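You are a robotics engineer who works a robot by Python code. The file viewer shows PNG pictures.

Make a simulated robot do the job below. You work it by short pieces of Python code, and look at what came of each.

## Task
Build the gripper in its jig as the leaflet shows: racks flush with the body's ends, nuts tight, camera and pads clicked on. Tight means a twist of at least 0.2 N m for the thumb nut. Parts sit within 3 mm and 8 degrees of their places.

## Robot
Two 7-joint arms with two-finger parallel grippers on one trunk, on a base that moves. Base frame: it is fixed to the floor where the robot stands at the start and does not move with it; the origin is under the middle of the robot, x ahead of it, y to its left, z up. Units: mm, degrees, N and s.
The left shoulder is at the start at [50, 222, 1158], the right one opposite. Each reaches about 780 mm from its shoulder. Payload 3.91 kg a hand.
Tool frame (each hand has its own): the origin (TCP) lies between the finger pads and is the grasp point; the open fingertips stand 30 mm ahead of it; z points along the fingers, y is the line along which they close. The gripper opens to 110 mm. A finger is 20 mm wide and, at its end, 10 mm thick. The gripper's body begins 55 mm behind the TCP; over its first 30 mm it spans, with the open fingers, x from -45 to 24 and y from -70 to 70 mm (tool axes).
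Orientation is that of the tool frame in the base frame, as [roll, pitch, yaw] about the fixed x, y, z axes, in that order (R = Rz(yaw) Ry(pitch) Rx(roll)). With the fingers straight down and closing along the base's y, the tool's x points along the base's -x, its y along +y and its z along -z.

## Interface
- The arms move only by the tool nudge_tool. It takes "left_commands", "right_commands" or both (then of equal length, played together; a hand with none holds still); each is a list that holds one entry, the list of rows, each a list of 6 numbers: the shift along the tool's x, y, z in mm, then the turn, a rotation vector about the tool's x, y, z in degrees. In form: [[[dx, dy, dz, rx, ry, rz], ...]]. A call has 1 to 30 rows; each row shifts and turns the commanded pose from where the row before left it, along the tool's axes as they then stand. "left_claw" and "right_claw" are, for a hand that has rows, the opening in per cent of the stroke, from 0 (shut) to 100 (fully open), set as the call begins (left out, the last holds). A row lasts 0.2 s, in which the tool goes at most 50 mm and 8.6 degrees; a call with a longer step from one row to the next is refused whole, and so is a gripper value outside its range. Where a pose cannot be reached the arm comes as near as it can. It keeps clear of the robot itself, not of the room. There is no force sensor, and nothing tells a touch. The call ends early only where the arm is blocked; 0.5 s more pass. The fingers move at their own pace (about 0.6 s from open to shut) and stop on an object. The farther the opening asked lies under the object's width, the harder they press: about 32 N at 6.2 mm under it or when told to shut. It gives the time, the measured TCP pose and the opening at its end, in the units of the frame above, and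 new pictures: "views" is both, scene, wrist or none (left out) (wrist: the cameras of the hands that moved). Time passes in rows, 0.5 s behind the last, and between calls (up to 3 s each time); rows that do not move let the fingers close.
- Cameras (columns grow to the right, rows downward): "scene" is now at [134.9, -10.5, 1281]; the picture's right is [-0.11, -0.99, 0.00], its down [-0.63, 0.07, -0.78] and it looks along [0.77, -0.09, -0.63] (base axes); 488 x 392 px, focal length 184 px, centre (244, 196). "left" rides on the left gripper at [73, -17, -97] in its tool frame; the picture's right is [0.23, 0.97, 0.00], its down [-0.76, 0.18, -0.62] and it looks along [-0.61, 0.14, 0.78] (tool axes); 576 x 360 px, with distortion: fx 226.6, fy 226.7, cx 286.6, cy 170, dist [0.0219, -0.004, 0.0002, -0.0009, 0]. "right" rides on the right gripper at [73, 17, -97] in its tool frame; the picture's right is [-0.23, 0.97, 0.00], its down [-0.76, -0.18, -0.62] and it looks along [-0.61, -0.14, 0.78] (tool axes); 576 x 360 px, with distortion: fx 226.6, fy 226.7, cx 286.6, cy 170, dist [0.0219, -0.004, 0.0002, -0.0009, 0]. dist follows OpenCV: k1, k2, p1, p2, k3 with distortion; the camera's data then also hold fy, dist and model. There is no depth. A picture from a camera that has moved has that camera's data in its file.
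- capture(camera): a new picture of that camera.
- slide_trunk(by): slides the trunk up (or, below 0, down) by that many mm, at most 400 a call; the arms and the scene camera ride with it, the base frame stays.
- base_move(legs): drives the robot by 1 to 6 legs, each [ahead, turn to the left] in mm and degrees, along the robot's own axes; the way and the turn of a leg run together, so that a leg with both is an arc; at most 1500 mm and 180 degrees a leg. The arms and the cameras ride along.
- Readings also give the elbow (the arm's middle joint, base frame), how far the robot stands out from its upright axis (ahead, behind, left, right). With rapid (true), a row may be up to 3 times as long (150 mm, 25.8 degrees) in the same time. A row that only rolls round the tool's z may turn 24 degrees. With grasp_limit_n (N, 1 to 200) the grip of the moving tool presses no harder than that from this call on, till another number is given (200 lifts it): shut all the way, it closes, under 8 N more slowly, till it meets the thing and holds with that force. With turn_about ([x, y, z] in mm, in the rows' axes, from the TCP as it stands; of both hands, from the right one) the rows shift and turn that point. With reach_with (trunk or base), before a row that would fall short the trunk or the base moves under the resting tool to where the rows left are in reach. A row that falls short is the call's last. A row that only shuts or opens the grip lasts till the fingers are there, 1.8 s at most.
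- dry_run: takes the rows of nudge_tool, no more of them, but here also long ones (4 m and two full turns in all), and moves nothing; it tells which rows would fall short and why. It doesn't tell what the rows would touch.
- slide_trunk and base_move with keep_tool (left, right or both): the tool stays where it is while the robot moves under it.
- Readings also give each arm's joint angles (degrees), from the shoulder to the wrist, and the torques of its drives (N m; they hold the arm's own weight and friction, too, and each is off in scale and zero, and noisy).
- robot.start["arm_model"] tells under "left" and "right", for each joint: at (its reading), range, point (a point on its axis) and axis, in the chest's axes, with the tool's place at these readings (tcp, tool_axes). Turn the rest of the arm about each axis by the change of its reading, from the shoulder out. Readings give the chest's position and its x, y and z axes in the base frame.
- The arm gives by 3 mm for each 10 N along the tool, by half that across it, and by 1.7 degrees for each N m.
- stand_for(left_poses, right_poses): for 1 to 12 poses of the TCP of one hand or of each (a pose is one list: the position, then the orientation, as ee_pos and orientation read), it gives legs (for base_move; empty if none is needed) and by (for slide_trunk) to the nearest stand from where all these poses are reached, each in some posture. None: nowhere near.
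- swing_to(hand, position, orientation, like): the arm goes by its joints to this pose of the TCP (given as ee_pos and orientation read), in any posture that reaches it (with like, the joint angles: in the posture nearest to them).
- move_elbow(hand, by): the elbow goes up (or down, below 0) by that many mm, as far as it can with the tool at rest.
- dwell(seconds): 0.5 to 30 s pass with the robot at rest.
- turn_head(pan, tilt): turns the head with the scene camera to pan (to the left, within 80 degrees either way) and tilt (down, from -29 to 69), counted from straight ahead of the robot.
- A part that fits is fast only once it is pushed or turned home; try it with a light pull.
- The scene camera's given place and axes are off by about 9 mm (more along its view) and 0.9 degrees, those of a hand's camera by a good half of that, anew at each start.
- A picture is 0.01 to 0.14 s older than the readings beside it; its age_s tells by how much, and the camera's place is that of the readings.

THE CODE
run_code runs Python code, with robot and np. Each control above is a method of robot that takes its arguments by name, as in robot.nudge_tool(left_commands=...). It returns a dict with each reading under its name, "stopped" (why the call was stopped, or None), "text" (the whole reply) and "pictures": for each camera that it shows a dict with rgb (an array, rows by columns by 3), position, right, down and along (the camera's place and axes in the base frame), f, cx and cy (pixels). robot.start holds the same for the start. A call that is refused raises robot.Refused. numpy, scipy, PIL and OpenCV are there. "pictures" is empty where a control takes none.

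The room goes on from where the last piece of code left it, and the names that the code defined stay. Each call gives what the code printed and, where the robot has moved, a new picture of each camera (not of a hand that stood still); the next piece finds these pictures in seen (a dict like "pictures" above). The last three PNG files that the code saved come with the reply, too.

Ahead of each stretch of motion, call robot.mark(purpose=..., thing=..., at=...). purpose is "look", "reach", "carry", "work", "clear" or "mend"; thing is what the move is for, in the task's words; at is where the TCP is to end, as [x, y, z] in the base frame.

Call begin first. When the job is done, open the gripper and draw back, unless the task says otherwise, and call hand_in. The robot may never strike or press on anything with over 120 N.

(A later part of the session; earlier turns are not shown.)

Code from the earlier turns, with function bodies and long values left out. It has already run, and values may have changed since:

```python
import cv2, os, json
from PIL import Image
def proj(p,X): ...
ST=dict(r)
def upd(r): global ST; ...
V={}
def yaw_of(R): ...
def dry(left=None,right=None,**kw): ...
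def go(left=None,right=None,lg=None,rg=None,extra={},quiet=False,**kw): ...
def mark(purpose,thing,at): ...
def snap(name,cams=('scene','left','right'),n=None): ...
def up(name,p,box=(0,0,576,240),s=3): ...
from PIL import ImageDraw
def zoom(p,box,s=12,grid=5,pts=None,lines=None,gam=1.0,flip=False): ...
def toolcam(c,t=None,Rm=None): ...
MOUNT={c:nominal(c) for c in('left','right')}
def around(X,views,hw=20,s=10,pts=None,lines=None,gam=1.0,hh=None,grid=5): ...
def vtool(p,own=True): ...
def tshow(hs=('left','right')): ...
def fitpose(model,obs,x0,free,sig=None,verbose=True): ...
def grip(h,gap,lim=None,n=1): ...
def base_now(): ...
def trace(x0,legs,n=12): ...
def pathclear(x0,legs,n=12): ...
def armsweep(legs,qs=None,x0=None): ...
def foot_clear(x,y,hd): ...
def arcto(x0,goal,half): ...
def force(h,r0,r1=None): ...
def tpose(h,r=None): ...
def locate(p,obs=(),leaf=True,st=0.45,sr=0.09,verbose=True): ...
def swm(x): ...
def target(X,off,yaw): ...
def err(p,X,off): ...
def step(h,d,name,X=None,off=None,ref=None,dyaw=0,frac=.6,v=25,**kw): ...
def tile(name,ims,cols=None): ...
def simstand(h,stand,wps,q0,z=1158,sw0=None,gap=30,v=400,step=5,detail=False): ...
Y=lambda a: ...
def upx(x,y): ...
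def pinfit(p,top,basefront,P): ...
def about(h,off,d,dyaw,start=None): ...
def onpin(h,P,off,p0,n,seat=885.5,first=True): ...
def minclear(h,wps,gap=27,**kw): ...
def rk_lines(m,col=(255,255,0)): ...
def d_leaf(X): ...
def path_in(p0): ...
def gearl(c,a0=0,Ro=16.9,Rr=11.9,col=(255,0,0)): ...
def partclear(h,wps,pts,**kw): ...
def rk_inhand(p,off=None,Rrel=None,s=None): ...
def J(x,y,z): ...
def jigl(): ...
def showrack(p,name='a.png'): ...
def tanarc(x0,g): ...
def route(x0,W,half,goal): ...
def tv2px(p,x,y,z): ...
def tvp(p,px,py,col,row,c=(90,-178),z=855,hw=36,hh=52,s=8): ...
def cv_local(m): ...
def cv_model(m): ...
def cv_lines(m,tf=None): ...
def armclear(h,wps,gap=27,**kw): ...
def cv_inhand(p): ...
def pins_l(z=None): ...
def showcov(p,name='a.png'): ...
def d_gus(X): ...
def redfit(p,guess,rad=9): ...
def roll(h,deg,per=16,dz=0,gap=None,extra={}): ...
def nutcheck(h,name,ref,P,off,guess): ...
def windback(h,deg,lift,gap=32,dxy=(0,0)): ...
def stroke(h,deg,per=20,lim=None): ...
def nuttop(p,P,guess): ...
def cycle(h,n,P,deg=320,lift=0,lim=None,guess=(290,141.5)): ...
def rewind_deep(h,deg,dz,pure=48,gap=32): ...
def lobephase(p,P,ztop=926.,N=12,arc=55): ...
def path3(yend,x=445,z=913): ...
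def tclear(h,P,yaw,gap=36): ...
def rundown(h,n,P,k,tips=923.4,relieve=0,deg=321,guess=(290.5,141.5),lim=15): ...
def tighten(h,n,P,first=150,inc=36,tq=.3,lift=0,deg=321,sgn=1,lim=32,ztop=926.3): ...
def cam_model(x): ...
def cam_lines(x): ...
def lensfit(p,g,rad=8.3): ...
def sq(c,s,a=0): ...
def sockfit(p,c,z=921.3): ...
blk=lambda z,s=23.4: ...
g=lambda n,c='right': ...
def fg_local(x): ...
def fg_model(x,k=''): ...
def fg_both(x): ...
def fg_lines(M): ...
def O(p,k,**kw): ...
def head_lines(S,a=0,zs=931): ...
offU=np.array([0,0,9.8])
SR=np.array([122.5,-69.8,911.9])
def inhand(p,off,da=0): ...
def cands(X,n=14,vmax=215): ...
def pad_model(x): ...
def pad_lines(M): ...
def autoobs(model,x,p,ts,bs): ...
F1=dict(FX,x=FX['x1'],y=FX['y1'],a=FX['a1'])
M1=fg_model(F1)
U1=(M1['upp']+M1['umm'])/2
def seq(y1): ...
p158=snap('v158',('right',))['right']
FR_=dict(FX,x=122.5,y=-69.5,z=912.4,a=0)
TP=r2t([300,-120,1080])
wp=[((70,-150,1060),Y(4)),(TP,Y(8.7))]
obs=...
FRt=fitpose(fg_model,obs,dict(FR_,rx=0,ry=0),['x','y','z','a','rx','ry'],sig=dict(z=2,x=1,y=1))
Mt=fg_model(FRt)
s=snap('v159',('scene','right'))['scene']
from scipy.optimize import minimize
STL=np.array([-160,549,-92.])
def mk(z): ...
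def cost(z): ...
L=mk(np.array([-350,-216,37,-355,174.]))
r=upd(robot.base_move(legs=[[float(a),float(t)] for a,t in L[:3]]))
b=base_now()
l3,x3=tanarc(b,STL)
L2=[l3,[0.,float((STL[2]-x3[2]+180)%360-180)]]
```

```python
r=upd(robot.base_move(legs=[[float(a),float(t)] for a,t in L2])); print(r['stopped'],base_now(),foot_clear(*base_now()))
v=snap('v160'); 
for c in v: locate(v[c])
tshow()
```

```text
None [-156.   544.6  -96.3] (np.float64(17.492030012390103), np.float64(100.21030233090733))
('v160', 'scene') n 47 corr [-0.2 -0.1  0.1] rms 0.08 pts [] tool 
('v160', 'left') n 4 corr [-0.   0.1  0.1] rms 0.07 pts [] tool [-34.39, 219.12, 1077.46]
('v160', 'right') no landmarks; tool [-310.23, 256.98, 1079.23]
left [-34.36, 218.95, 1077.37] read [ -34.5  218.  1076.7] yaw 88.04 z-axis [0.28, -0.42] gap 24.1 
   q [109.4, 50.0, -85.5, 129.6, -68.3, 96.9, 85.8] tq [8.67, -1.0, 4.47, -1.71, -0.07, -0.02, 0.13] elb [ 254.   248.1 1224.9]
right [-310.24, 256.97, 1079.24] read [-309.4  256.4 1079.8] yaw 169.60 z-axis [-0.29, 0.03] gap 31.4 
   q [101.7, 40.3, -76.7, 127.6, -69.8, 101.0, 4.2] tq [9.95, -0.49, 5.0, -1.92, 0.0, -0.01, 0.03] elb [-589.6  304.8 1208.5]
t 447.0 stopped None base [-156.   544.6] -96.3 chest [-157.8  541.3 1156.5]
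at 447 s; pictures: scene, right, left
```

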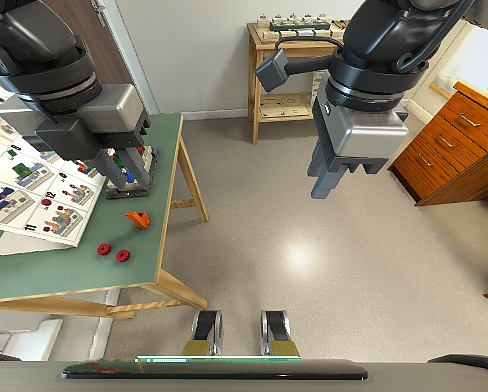

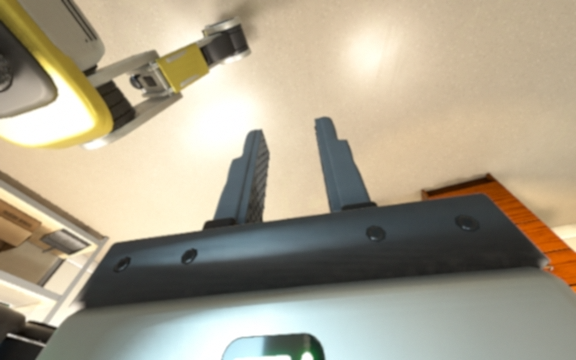

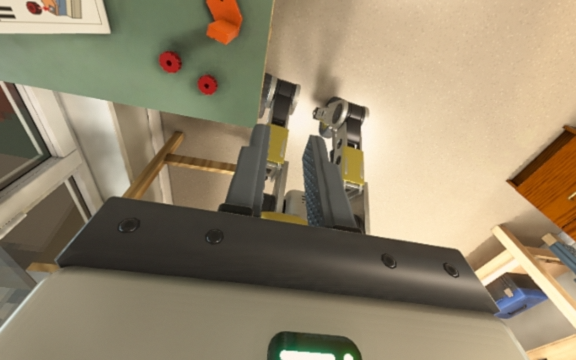

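```python
r=simstand('left',base_now(),seq(77),np.array(ST['left_joint angles']),gap=34,detail=True)
G1=np.array([U1[0],U1[1],925.])
wp=[((25,197,1010),Y(81)),((G1[0],G1[1],955),Y(77))]
ac=armclear('left',wp+[(G1,Y(77))],gap=36); print(ac,minclear('left',wp,gap=36))
assert ac[0].min()>15 and 'every row' in dry(left=wp)
go(left=wp,lg=37,v=160)
p161=snap('v161',('left',))['left']; locate(p161)
tile('b.png',around([50,175,885],[p161],hw=50,s=9,gam=1.1,lines=fg_lines(M1))+around([50,175,885],[p161],hw=50,s=9,gam=1.1),2)
```

```text
[ 43. 190. 990.] 77 [  0.  41. 147. 213.  13.   4.   1.] [ 97.  66. -93. 130. -86.  91.  57.]
[ 43. 190. 925.] 77 [  0.  29. 115. 213.  14.   4.   4.] [ 89.  66. -99. 130. -96.  83.  58.]
[  43.  190. 1000.] 77 [  0.  29. 115. 213.  13.   4.   0.] [ 98.  66. -92. 130. -84.  92.  57.]
[  90   80 1025] -13 [  0.  37. 140. 213.  14.   4.  -2.] [ 98.  61. -90. 103. -84.  96. -54.]
[ 104   34 1022] -90 [  0.  35. 110. 229.  19.   6.  -2.] [  96.   56.  -89.   90.  -86.   96. -140.]
[104  34 987] -90 [  0.  27.  93. 244.  19.   6.  -0.] [  93.   57.  -90.   91.  -88.   92. -139.]
[ 104   34 1030] -90 [  0.  27.  93. 244.  18.   6.  -3.] [  97.   56.  -88.   90.  -86.   97. -140.]
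[114 241 930] -90 [  0.  33.  57. 170.   4.   4.   4.] [  86.   87.  -96.  140.  -98.   84. -121.]
[114 241 888] -90 [  0.  89.  37. 170.   4.   4.   7.] [  81.   85. -101.  138. -106.   77. -120.]
[ 100  150 1000] -60 [  0.  56.  37. 172.   6.   4.  -2.] [ 95.  72. -89. 121. -86.  94. -95.]
[  70    0 1030] -30 [  0.  32. 105. 197.  18.   6.  -2.] [ 97.  47. -89.  80. -86.  97. -80.]
[ 122.  -70. 1020.] 0 [  0.  60. 114. 283.  18.   6.  -1.] [ 96.  38. -90.  51. -89.  95. -71.]
[122. -70. 958.] 0 [  0.  76.  83. 319.  20.   6.   1.] [ 89.  39. -91.  52. -89.  89. -70.]
[ 122.  -70. 1030.] 0 [  0.  76.  83. 319.  19.   6.  -1.] [ 97.  38. -90.  50. -88.  96. -71.]
[  84   61 1030] 0 [  0.  37. 119. 241.  18.   6.  -2.] [ 98.  58. -88.  98. -85.  97. -43.]
[ 84  61 958] 0 [  0.  21. 116. 238.  18.   6.   1.] [ 90.  58. -92.  99. -90.  88. -43.]
[  84   61 1030] 0 [  0.  21. 116. 238.  18.   6.  -2.] [ 98.  58. -88.  98. -85.  97. -43.]
[ 140  245 1000] -58 [  0.  37.  73. 165.   5.   4.  -4.] [ 96.  93. -88. 139. -84.  96. -95.]
[245 312 965] -74 [  0.  83.  40. 163.   3.   4.  -1.] [  93.  123.  -93.  139.  -91.   91. -142.]
[355 318 945] -80 [  0.  46.  30. 154.   0.   7.   1.] [  92.  127.  -96.  119.  -93.   87. -172.]
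[445 282 945] -90 [ 0. 47. 32. 58.  0.  7.  4.] [  89.  116.  -94.   94.  -90.   85. -172.]
[460 200 940] -95 [ 0. 67. 68. 43.  0.  7.  4.] [  92.  100.  -97.   77.  -89.   85. -172.]
[429 135 889] -97 [ 0. 23. 13. 43.  0.  7. 13.] [  88.   87. -104.   69.  -84.   75. -172.]
[460 200 940] -95 [ 0. 23. 13. 43.  0.  7.  3.] [  94.  100.  -98.   77.  -90.   85. -172.]
[497 150 889] -91 [ 0. 53. 70.  5.  0.  7. 16.] [  79.   83.  -97.   50.  -79.   76. -172.]
(array([ 27.8, 114.4, 213.2]), array([ 43., 190., 925.])) [129.3  43.  189.6 955.5]
rows 7 every row is in reach
left [41.07, 190.81, 954.72] read [ 41.7 190.4 954.1] yaw 77.19 z-axis [0.06, -0.14] gap 37.4 
   q [91.8, 67.1, -94.7, 131.6, -91.7, 87.2, 58.2] tq [7.07, -0.08, 4.65, 0.53, -0.21, -0.1, 0.18] elb [ 305.4  302.9 1158.6]
t 448.7 stopped None base [-156.   544.6] -96.4 chest [-157.9  541.4 1156.5]
('v161', 'left') n 29 corr [-0.1  0.   0.1] rms 0.21 pts [] tool [40.98, 191.01, 954.9]
at 449 s; pictures: scene, left, b.png
```

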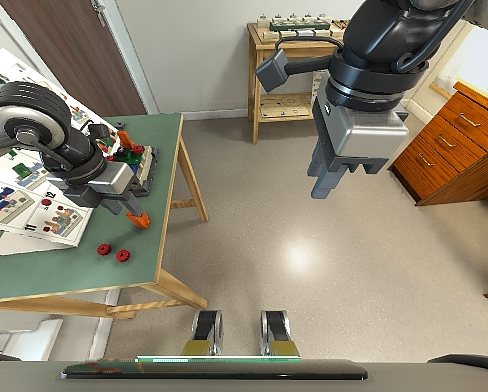

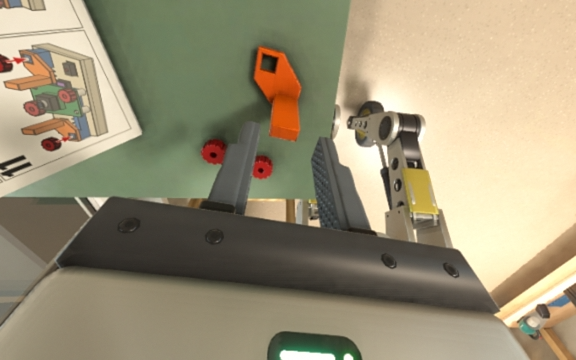

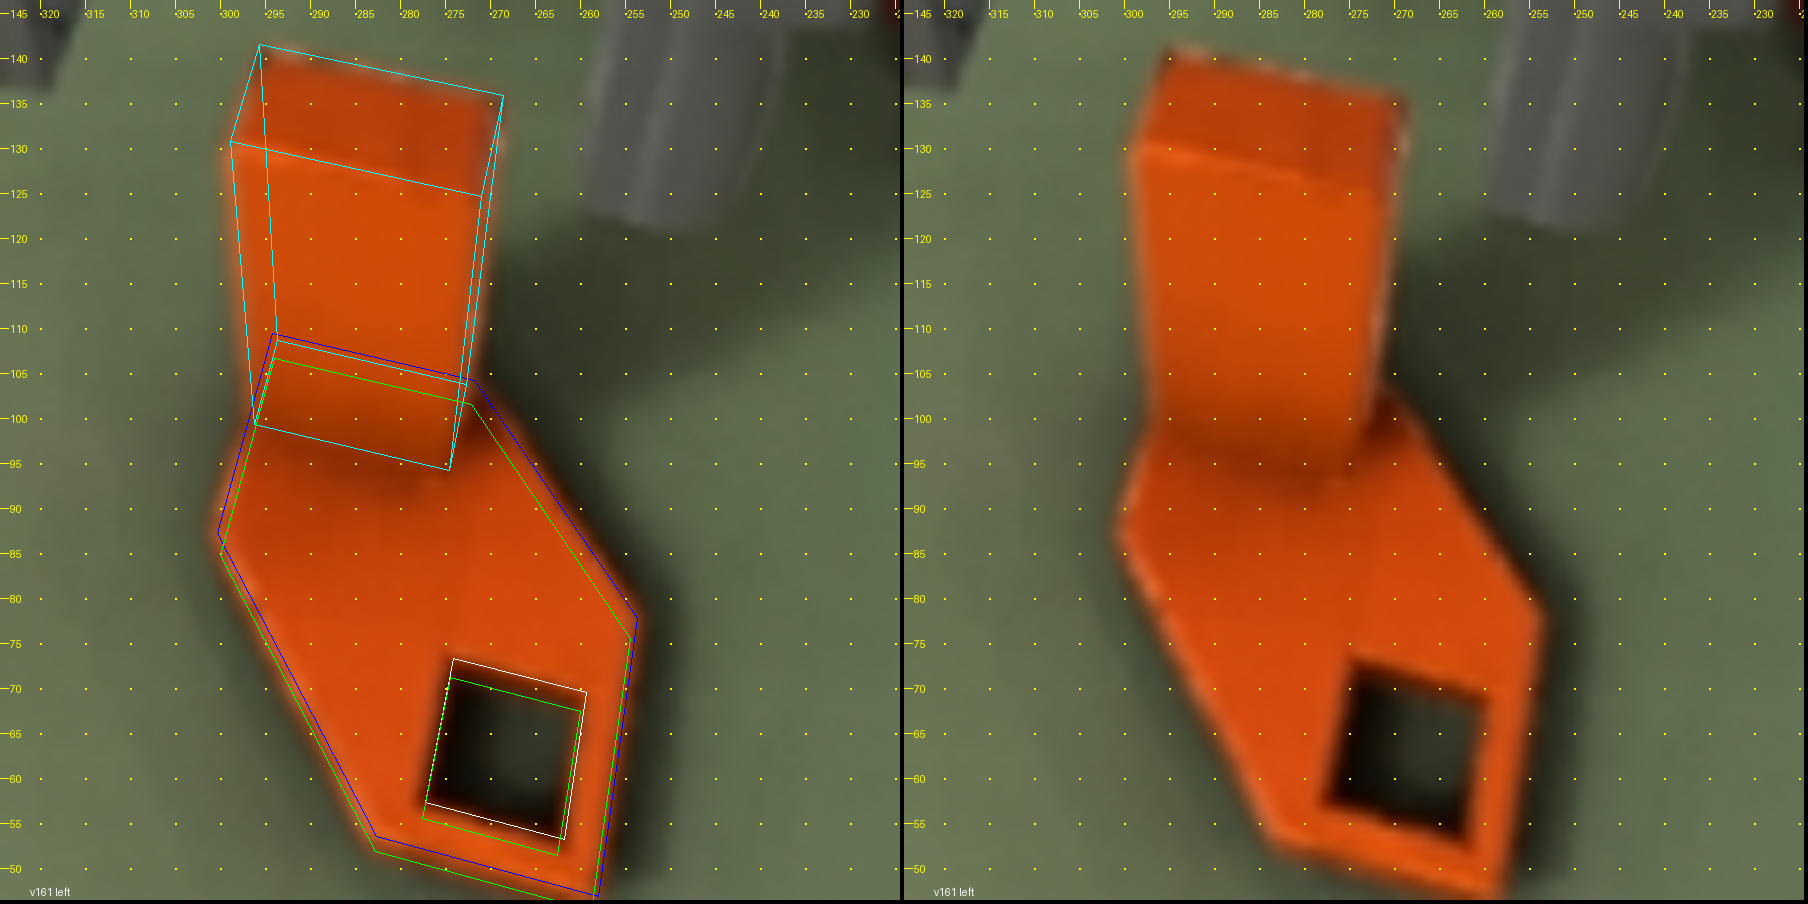

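```python
obs=O(p161,'',ump=(295.3,141.3),upp=(268.7,135.7),umm=(299.3,130.5),hmp=(274.8,73.3),hpp=(259.7,69.3),hpm=(262,52.5),hmm=(278,57),B=(253.5,78),E=(300.7,87.3),F=(283,53.3))
F1=fitpose(fg_model,obs,F1,['x','y','a']); M1=fg_model(F1); U1=(M1['upp']+M1['umm'])/2
e=err(p161,U1,offU)
p162,e=step('left',e,'v162',U1,offU,ref=p161,v=50,frac=.4,dyaw=F1['a']+90-yaw_of(vtool(p161)[1]))
assert np.hypot(*e[:2])<2.5
grip('left',0,lim=32)
p163=snap('v163',('left',))['left']; locate(p163); print(force('left',p162['st']))
tile('b.png',around([50,175,885],[p163],hw=50,s=9,gam=1.1,lines=fg_lines(M1))+around([50,175,885],[p163],hw=50,s=9,gam=1.1),2)
```

```text
{'x': '56.00+-0.09', 'y': '158.06+-0.08', 'a': '-13.34+-0.20'} res [ 0.4  0.2 -0.  -0.1 -0.2  0.1 -0.4 -0.2 -0.1 -0.   0.2  0.4 -0.4  0.1  0.4 -0.6 -0.2 -0.1  0.1  0.1]
part at [40.98, 191.0, 945.1] yaw 77.12 error [2.01, -1.56, -29.85]
left [44.57, 190.05, 925.29] read [ 45.9 189.9 925.3] yaw 76.71 z-axis [0.0, 0.34] gap 37.4 
   q [87.8, 67.1, -96.9, 130.4, -96.1, 84.0, 56.8] tq [7.62, -0.37, 4.23, 0.83, -0.22, -0.13, 0.13] elb [ 304.1  306.1 1149.4]
t 449.9 stopped None base [-156.   544.6] -96.4 chest [-158.   541.3 1156.5]
('v162', 'left') n 17 corr [ 0.1 -0.2  0.2] rms 0.21 pts [] tool [44.8, 189.88, 925.5]
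part at [44.81, 189.95, 915.7] yaw 76.64 error [-1.82, -0.51, -0.46]
force ([0.2, -0.1, 0.5], 0.05)
left [44.86, 189.94, 925.72] read [ 45.7 190.1 925.3] yaw 76.69 z-axis [0.06, -0.19] gap 18.8 
   q [89.2, 67.2, -98.8, 130.8, -96.7, 82.9, 57.2] tq [7.06, -0.76, 4.74, 0.23, -0.07, 0.01, 0.19] elb [ 306.9  306.6 1154.2]
t 450.5 stopped None base [-156.   544.6] -96.4 chest [-157.8  542.1 1157.3]
('v163', 'left') n 16 corr [-0.2 -0.1 -0.1] rms 0.17 pts [] tool [44.61, 189.87, 925.56]
([-0.5, -0.5, -1.2], -0.07)
at 451 s; pictures: scene, left, b.png
```

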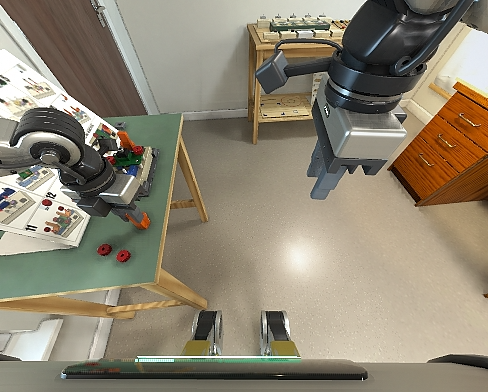

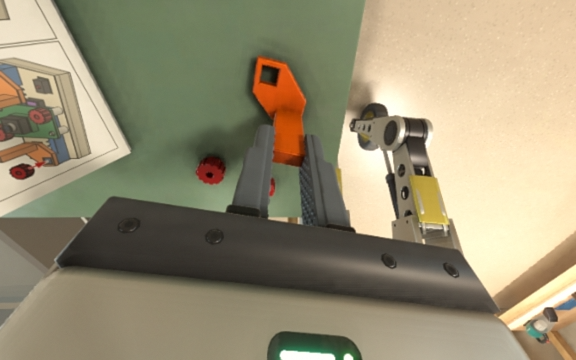

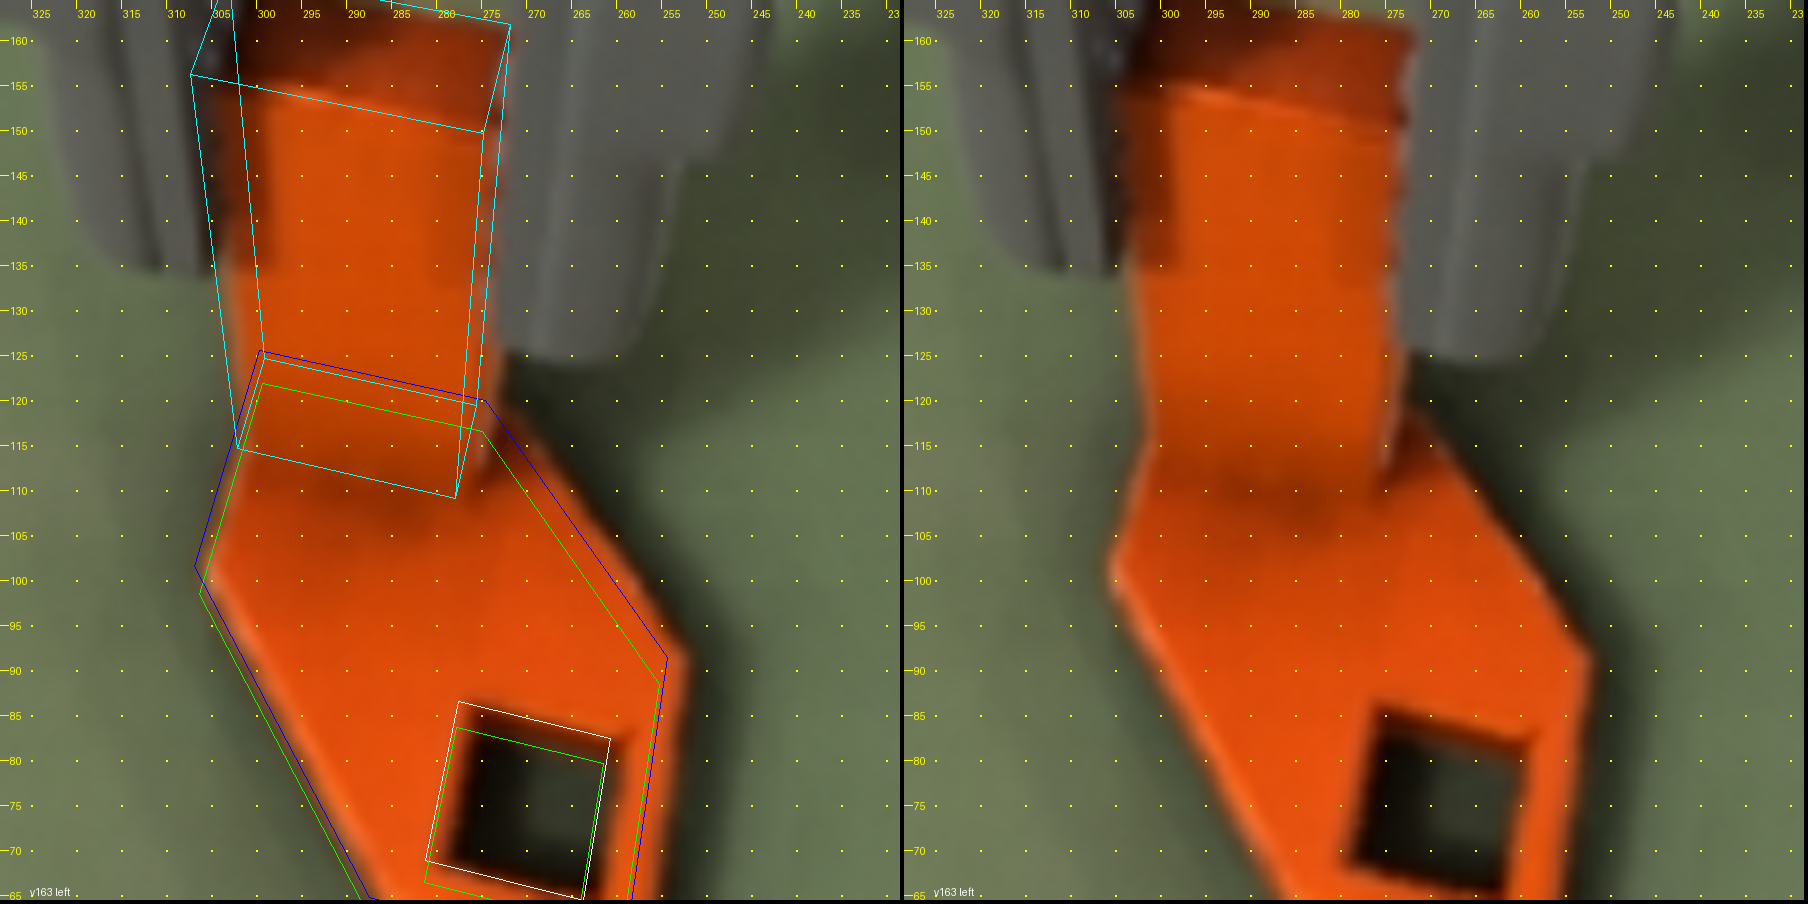

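```python
obs=O(p163,'',upp=(271.5,161.5),hmp=(276.3,86.3),hpp=(258.7,82),hpm=(261.7,64.2),hmm=(279.7,68.3),B=(252,91.5),E=(305.7,101.3))
F1b=fitpose(fg_model,obs,F1,['x','y','a']); tp,tR=vtool(p163)
offH1=tR.T@(np.array([F1b['x'],F1b['y'],850.8])-tp); dA1=F1b['a']-yaw_of(tR); print(offH1,dA1)
SF=np.array([84.5,61.5,912.4]); ye=-180.15-dA1; Pt,Rt=target(SF,offH1,ye); print(Pt,ye)
FP=[tR.T@(v-tp) for v in fg_model(F1b).values()]
p0,R0=tpose('left')
wp=[(p0+[0,0,22],R0,80),((55,175,995),Y(40)),((72,130,1022),Y(-15)),((92,75,1026),Y(-62)),(Pt+[0,0,36],Rt)]
ac=armclear('left',wp+[(Pt,Rt)],gap=20,v=200,w=40); print(ac,minclear('left',wp,gap=20,v=200,w=40),partclear('left',wp,FP,v=200,w=40))
assert ac[0].min()>15 and 'every row' in dry(left=wp,v=200,w=40)
mark('carry','finger',Pt)
go(left=wp,v=200,w=40)
p164=snap('v164',('left',))['left']; locate(p164); e=err(p164,SF,offH1)
up('a.png',p164)
tile('b.png',around([90,55,940],[p164],hw=44,s=10,gam=.9,lines=fg_lines(inhand(p164,offH1,dA1))+head_lines(SF))+around([90,55,940],[p164],hw=44,s=10,gam=.9),2)
```

```text
{'x': '57.15+-0.09', 'y': '157.93+-0.08', 'a': '-12.41+-0.25'} res [-0.8 -0.  -0.3 -0.1  0.5  0.4  0.   0.  -0.3  0.2  0.9 -0.   0.1 -0.5]
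[ 28.  -19.5  74.9] -89.07011023683538
[103.5  33.2 987.3] -91.07988976316463
(array([ 27.2,  99.2, 209.9]), array([103.,  33., 987.])) [ 117.2  103.5   33.2 1023.3] [ 107.7  103.5   33.2 1023.3]
rows 25 every row is in reach
left [103.47, 32.06, 1020.98] read [ 103.9   32.4 1019.8] yaw -91.37 z-axis [-0.02, 0.27] gap 18.8 
   q [95.7, 56.7, -88.4, 90.1, -86.6, 96.5, -141.2] tq [10.56, -1.28, 5.85, 0.13, -0.13, -0.17, 0.19] elb [ 272.3  262.9 1176.6]
t 455.9 stopped None base [-156.   544.6] -96.4 chest [-158.4  541.7 1159.9]
('v164', 'left') n 109 corr [-0.  -0.3 -0.2] rms 0.14 pts [] tool [103.47, 31.72, 1020.82]
part at [84.61, 60.51, 946.11] yaw -91.37 error [-0.11, 0.99, -33.71]
at 456 s; pictures: scene, left, a.png, b.png
```

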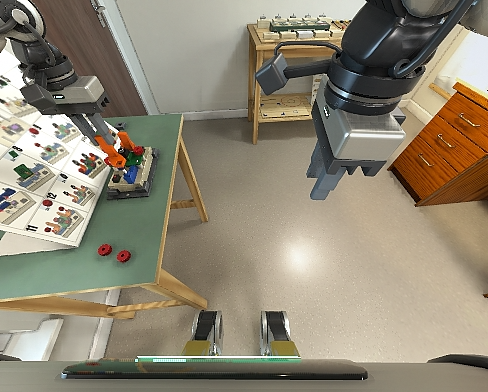

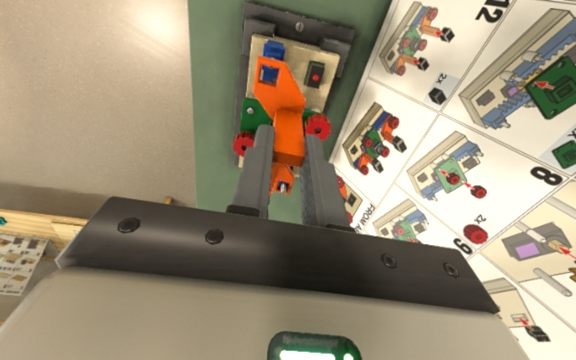

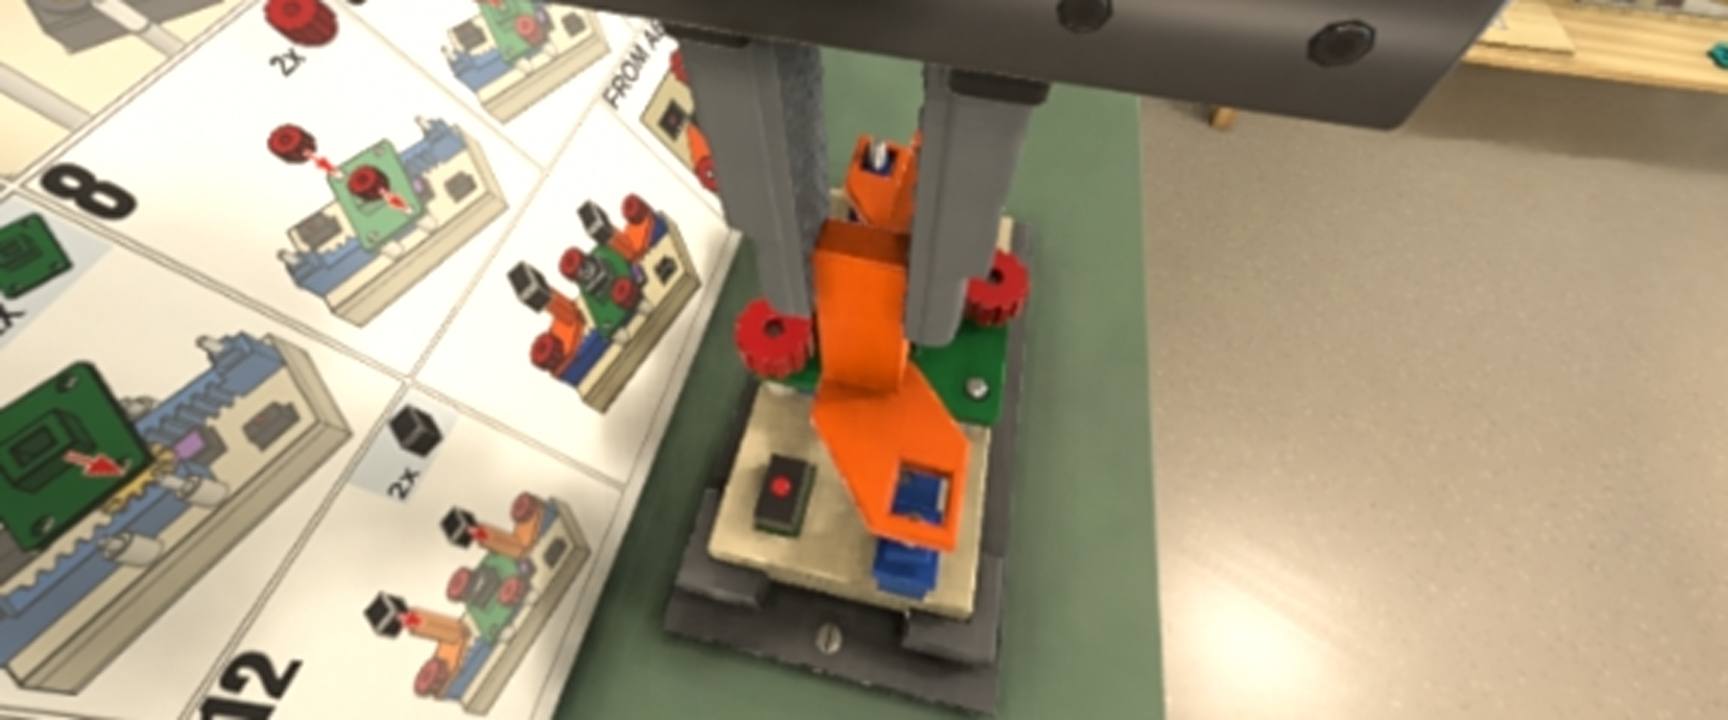

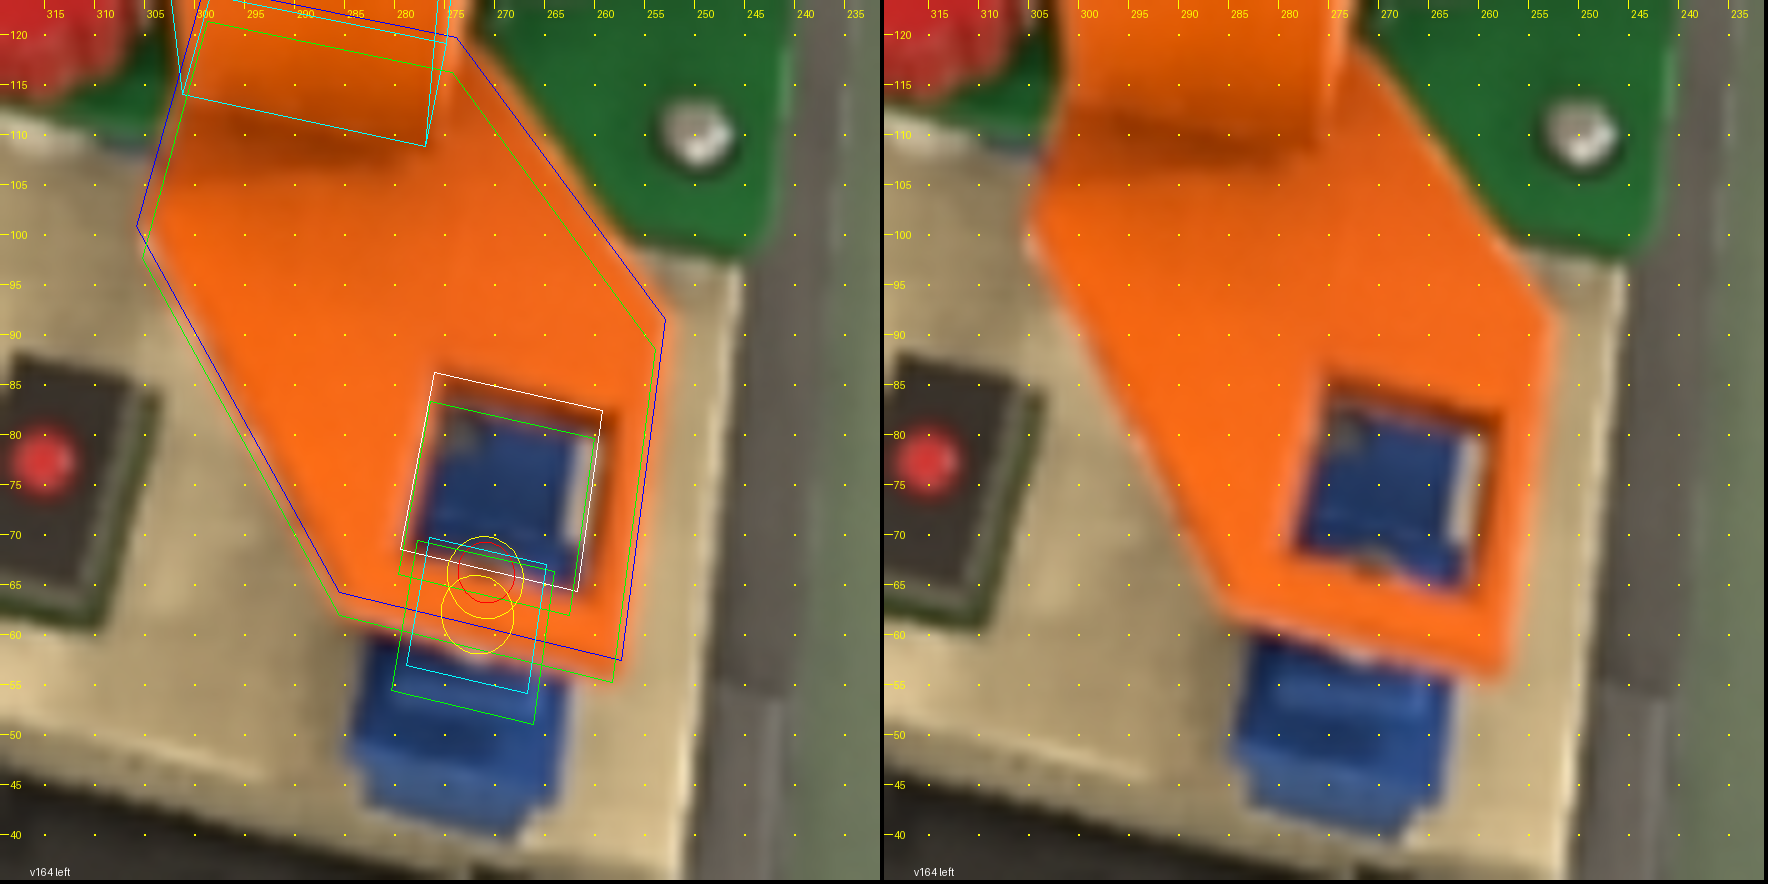

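```python
SF=np.array([84.6,62.0,912.4]); offH1=offH1+[0.1,-.3,0]
e=err(p164,SF,offH1)
p165,e=step('left',e+[0,0,7.0],'v165',SF,offH1,ref=p164,v=45,frac=.3,dyaw=ye-yaw_of(vtool(p164)[1]))
tile('b.png',around([85,62,920],[p165],hw=25,s=17,gam=.9,lines=fg_lines(inhand(p165,offH1,dA1))+head_lines(SF))+around([85,62,920],[p165],hw=25,s=17,gam=.9),2)
```

```text
part at [84.31, 60.62, 946.11] yaw -91.37 error [0.29, 1.38, -33.71]
left [103.49, 32.78, 995.26] read [103.7  32.1 993.9] yaw -90.79 z-axis [-0.1, 0.35] gap 18.8 
   q [92.9, 57.3, -89.2, 91.1, -88.2, 93.3, -140.4] tq [10.66, -0.94, 5.67, -0.58, -0.13, -0.1, 0.07] elb [ 275.3  264.4 1169.1]
t 457.2 stopped None base [-156.   544.6] -96.4 chest [-158.5  541.7 1159.9]
('v165', 'left') n 90 corr [-0.1 -0.  -0.3] rms 0.15 pts [] tool [103.47, 32.85, 994.95]
part at [83.94, 61.6, 920.28] yaw -90.74 error [0.66, 0.4, -7.88]
force ([-0.7, 0.0, 0.1], 0.11)
at 457 s; pictures: scene, left, b.png
```

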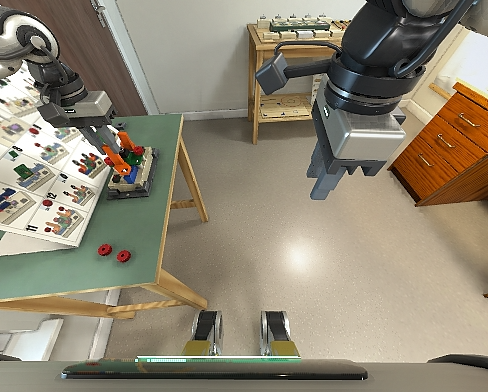

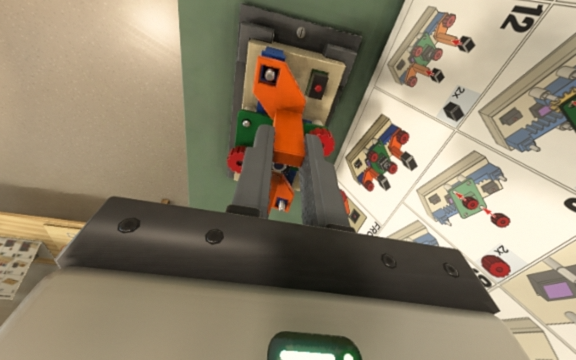

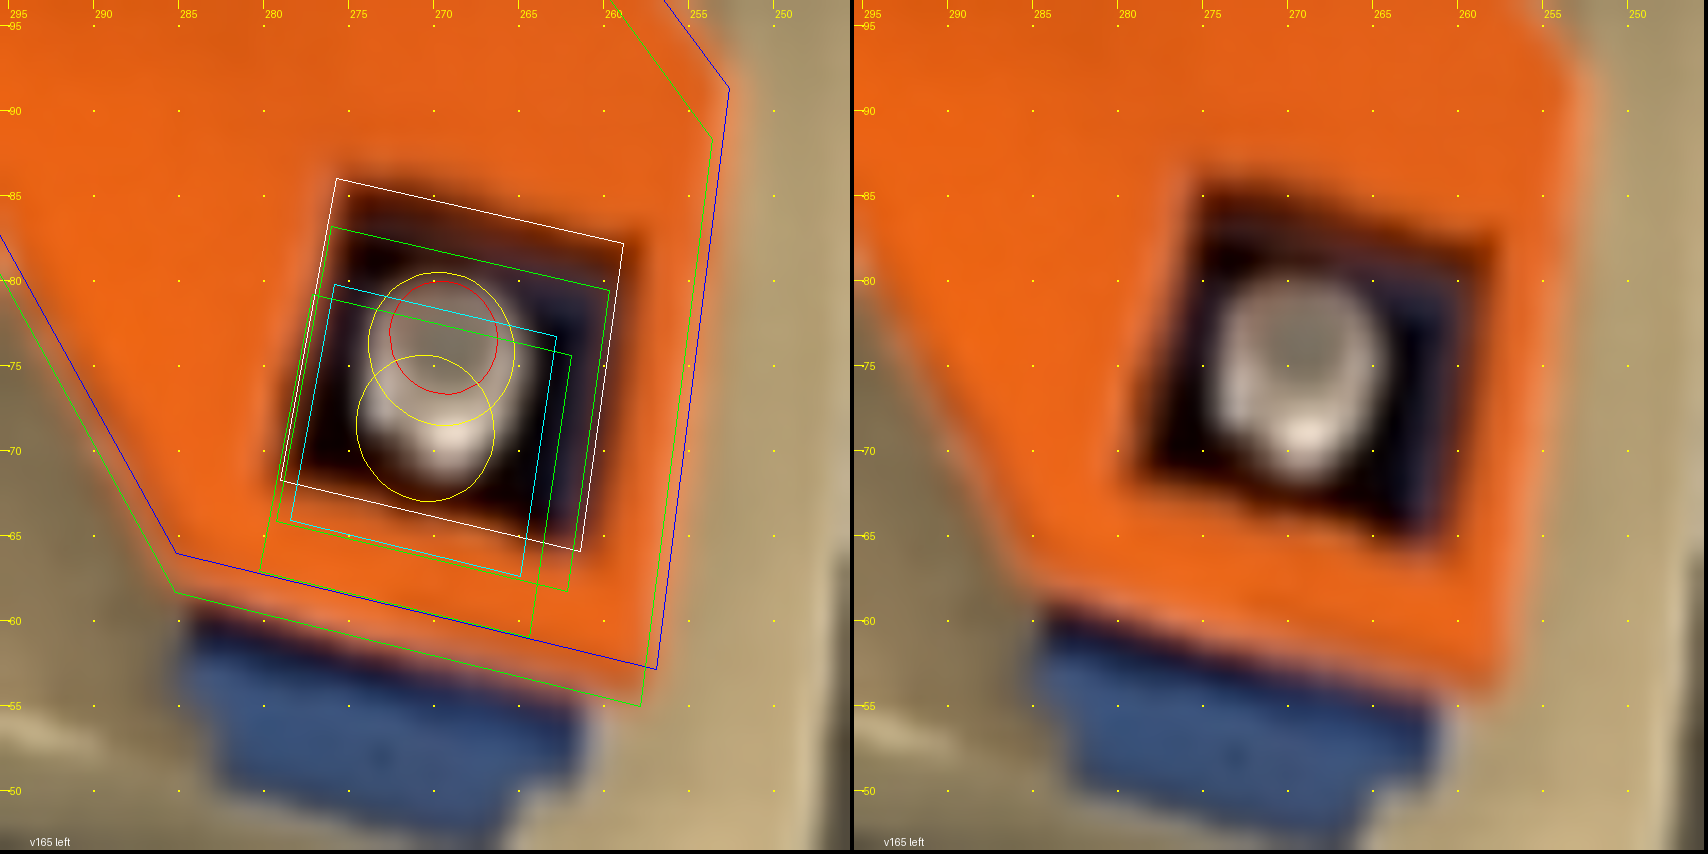

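```python
SF=np.array([84.4,61.9,912.4]); e=err(p165,SF,offH1)
p166,e=step('left',[e[0],e[1],-6],'v166',SF,offH1,ref=p165,v=20,frac=.15)
f=force('left',p165['st'])
if f[0][2]<2.5 and e[2]>-3:
    p167,e=step('left',[e[0]*.6,e[1]*.6,e[2]-1.2],'v167',SF,offH1,ref=p165,v=20,frac=.3)
else: p167=p166
tile('b.png',around([85,62,920],[p166,p167],hw=25,s=17,gam=.9,lines=head_lines(SF)),2)
```

```text
part at [83.94, 61.6, 920.28] yaw -90.74 error [0.46, 0.3, -7.88]
left [103.69, 33.92, 989.9] read [104.2  33.4 989.5] yaw -90.90 z-axis [-0.06, 0.34] gap 18.8 
   q [92.3, 57.5, -89.4, 91.5, -88.5, 92.6, -140.2] tq [10.62, 0.25, 5.25, 0.58, -0.14, -0.23, 0.2] elb [ 273.7  263.  1169.9]
t 458.1 stopped None base [-156.   544.6] -96.4 chest [-158.5  541.7 1159.9]
('v166', 'left') n 89 corr [-0.4 -0.2 -0.4] rms 0.15 pts [] tool [103.35, 33.7, 989.51]
part at [83.87, 62.44, 914.82] yaw -90.79 error [0.53, -0.54, -2.42]
force ([0.6, 0.1, 1.0], -0.12)
left [104.47, 33.91, 987.61] read [105.7  34.  986.9] yaw -90.81 z-axis [-0.21, 0.39] gap 18.8 
   q [92.0, 57.6, -89.4, 91.4, -88.6, 92.3, -140.4] tq [8.63, -1.11, 5.21, 0.25, -0.16, -0.2, 0.22] elb [ 276.5  263.  1165.7]
t 458.8 stopped None base [-156.   544.6] -96.4 chest [-158.6  542.  1159.9]
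('v167', 'left') n 89 corr [-0.3 -0.2 -0.4] rms 0.15 pts [] tool [104.21, 33.79, 987.23]
part at [84.59, 62.52, 912.57] yaw -90.78 error [-0.19, -0.62, -0.17]
force ([0.8, 0.1, 3.1], -0.14)
at 459 s; pictures: scene, left, b.png
```

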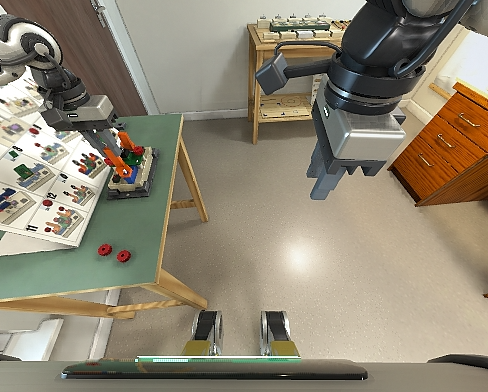

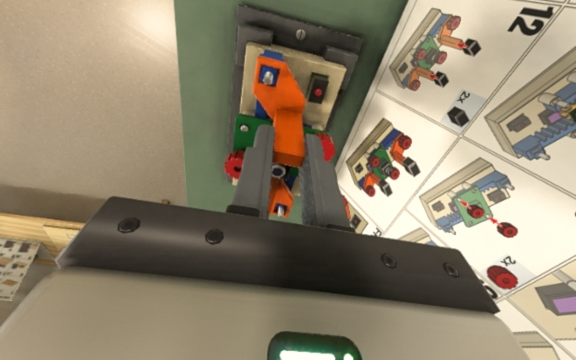

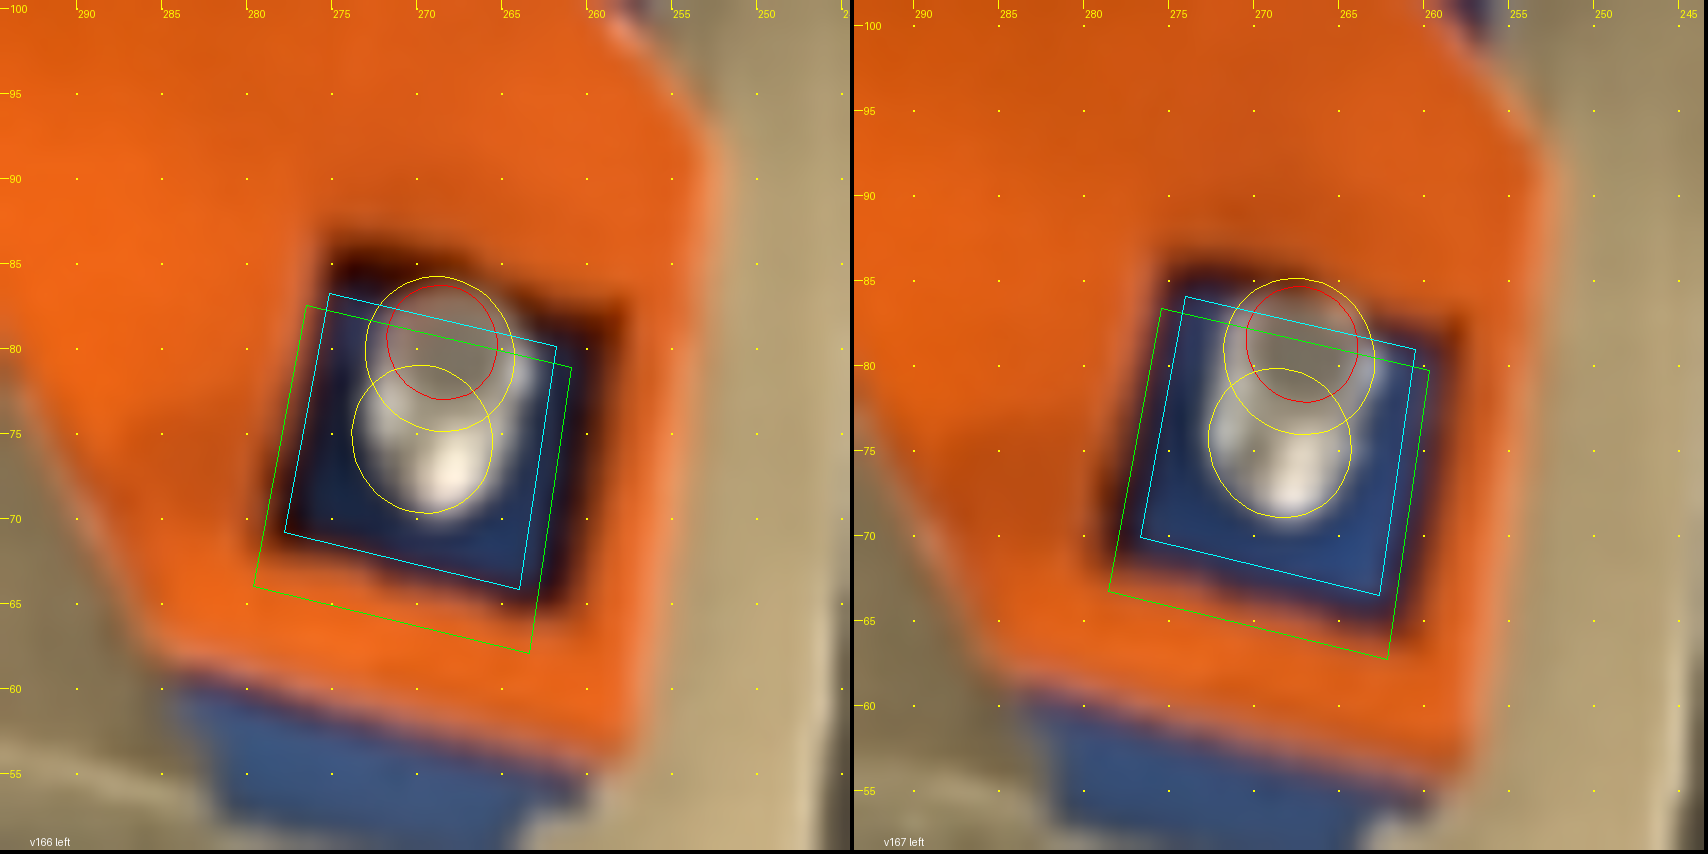

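```python
def sideview(p,xt=10,s=9):
    tc=toolcam(p['cam'],*MOUNT[p['cam']]); ys=np.arange(48,-48,-1/s); zs=np.arange(-50,36,1/s); Yy,Z=np.meshgrid(ys,zs)
    uv=proj(tc,np.c_[np.full(Yy.size,xt),Yy.ravel(),Z.ravel()]).reshape(Yy.shape+(2,)).astype(np.float32)
    a=cv2.remap(p['rgb'],uv[...,0],uv[...,1],cv2.INTER_CUBIC); im=Image.fromarray(a); d=ImageDraw.Draw(im)
    for y in range(-45,46,5):
        d.text(((48-y)*s+2,2),str(y),fill=(255,255,0))
        for z in range(-50,36,5): d.ellipse([(48-y)*s-1,(z+50)*s-1,(48-y)*s+1,(z+50)*s+1],fill=(255,255,0))
    for z in range(-45,36,5): d.text((2,(z+50)*s-5),str(z),fill=(255,255,0))
    return im
print(g(160,'left')['gap'],g(160)['gap'])
tile('a.png',[sideview(g(160,'left')),sideview(g(160))],2)
s=g(160,'scene'); tile('b.png',[zoom(s,(290,110,400,210),s=9,grid=10),zoom(V['v144s']['scene'],(70,100,170,200),s=9,grid=10)],2)
```

```text
24.1 31.4
at 459 s; pictures: a.png, b.png
```

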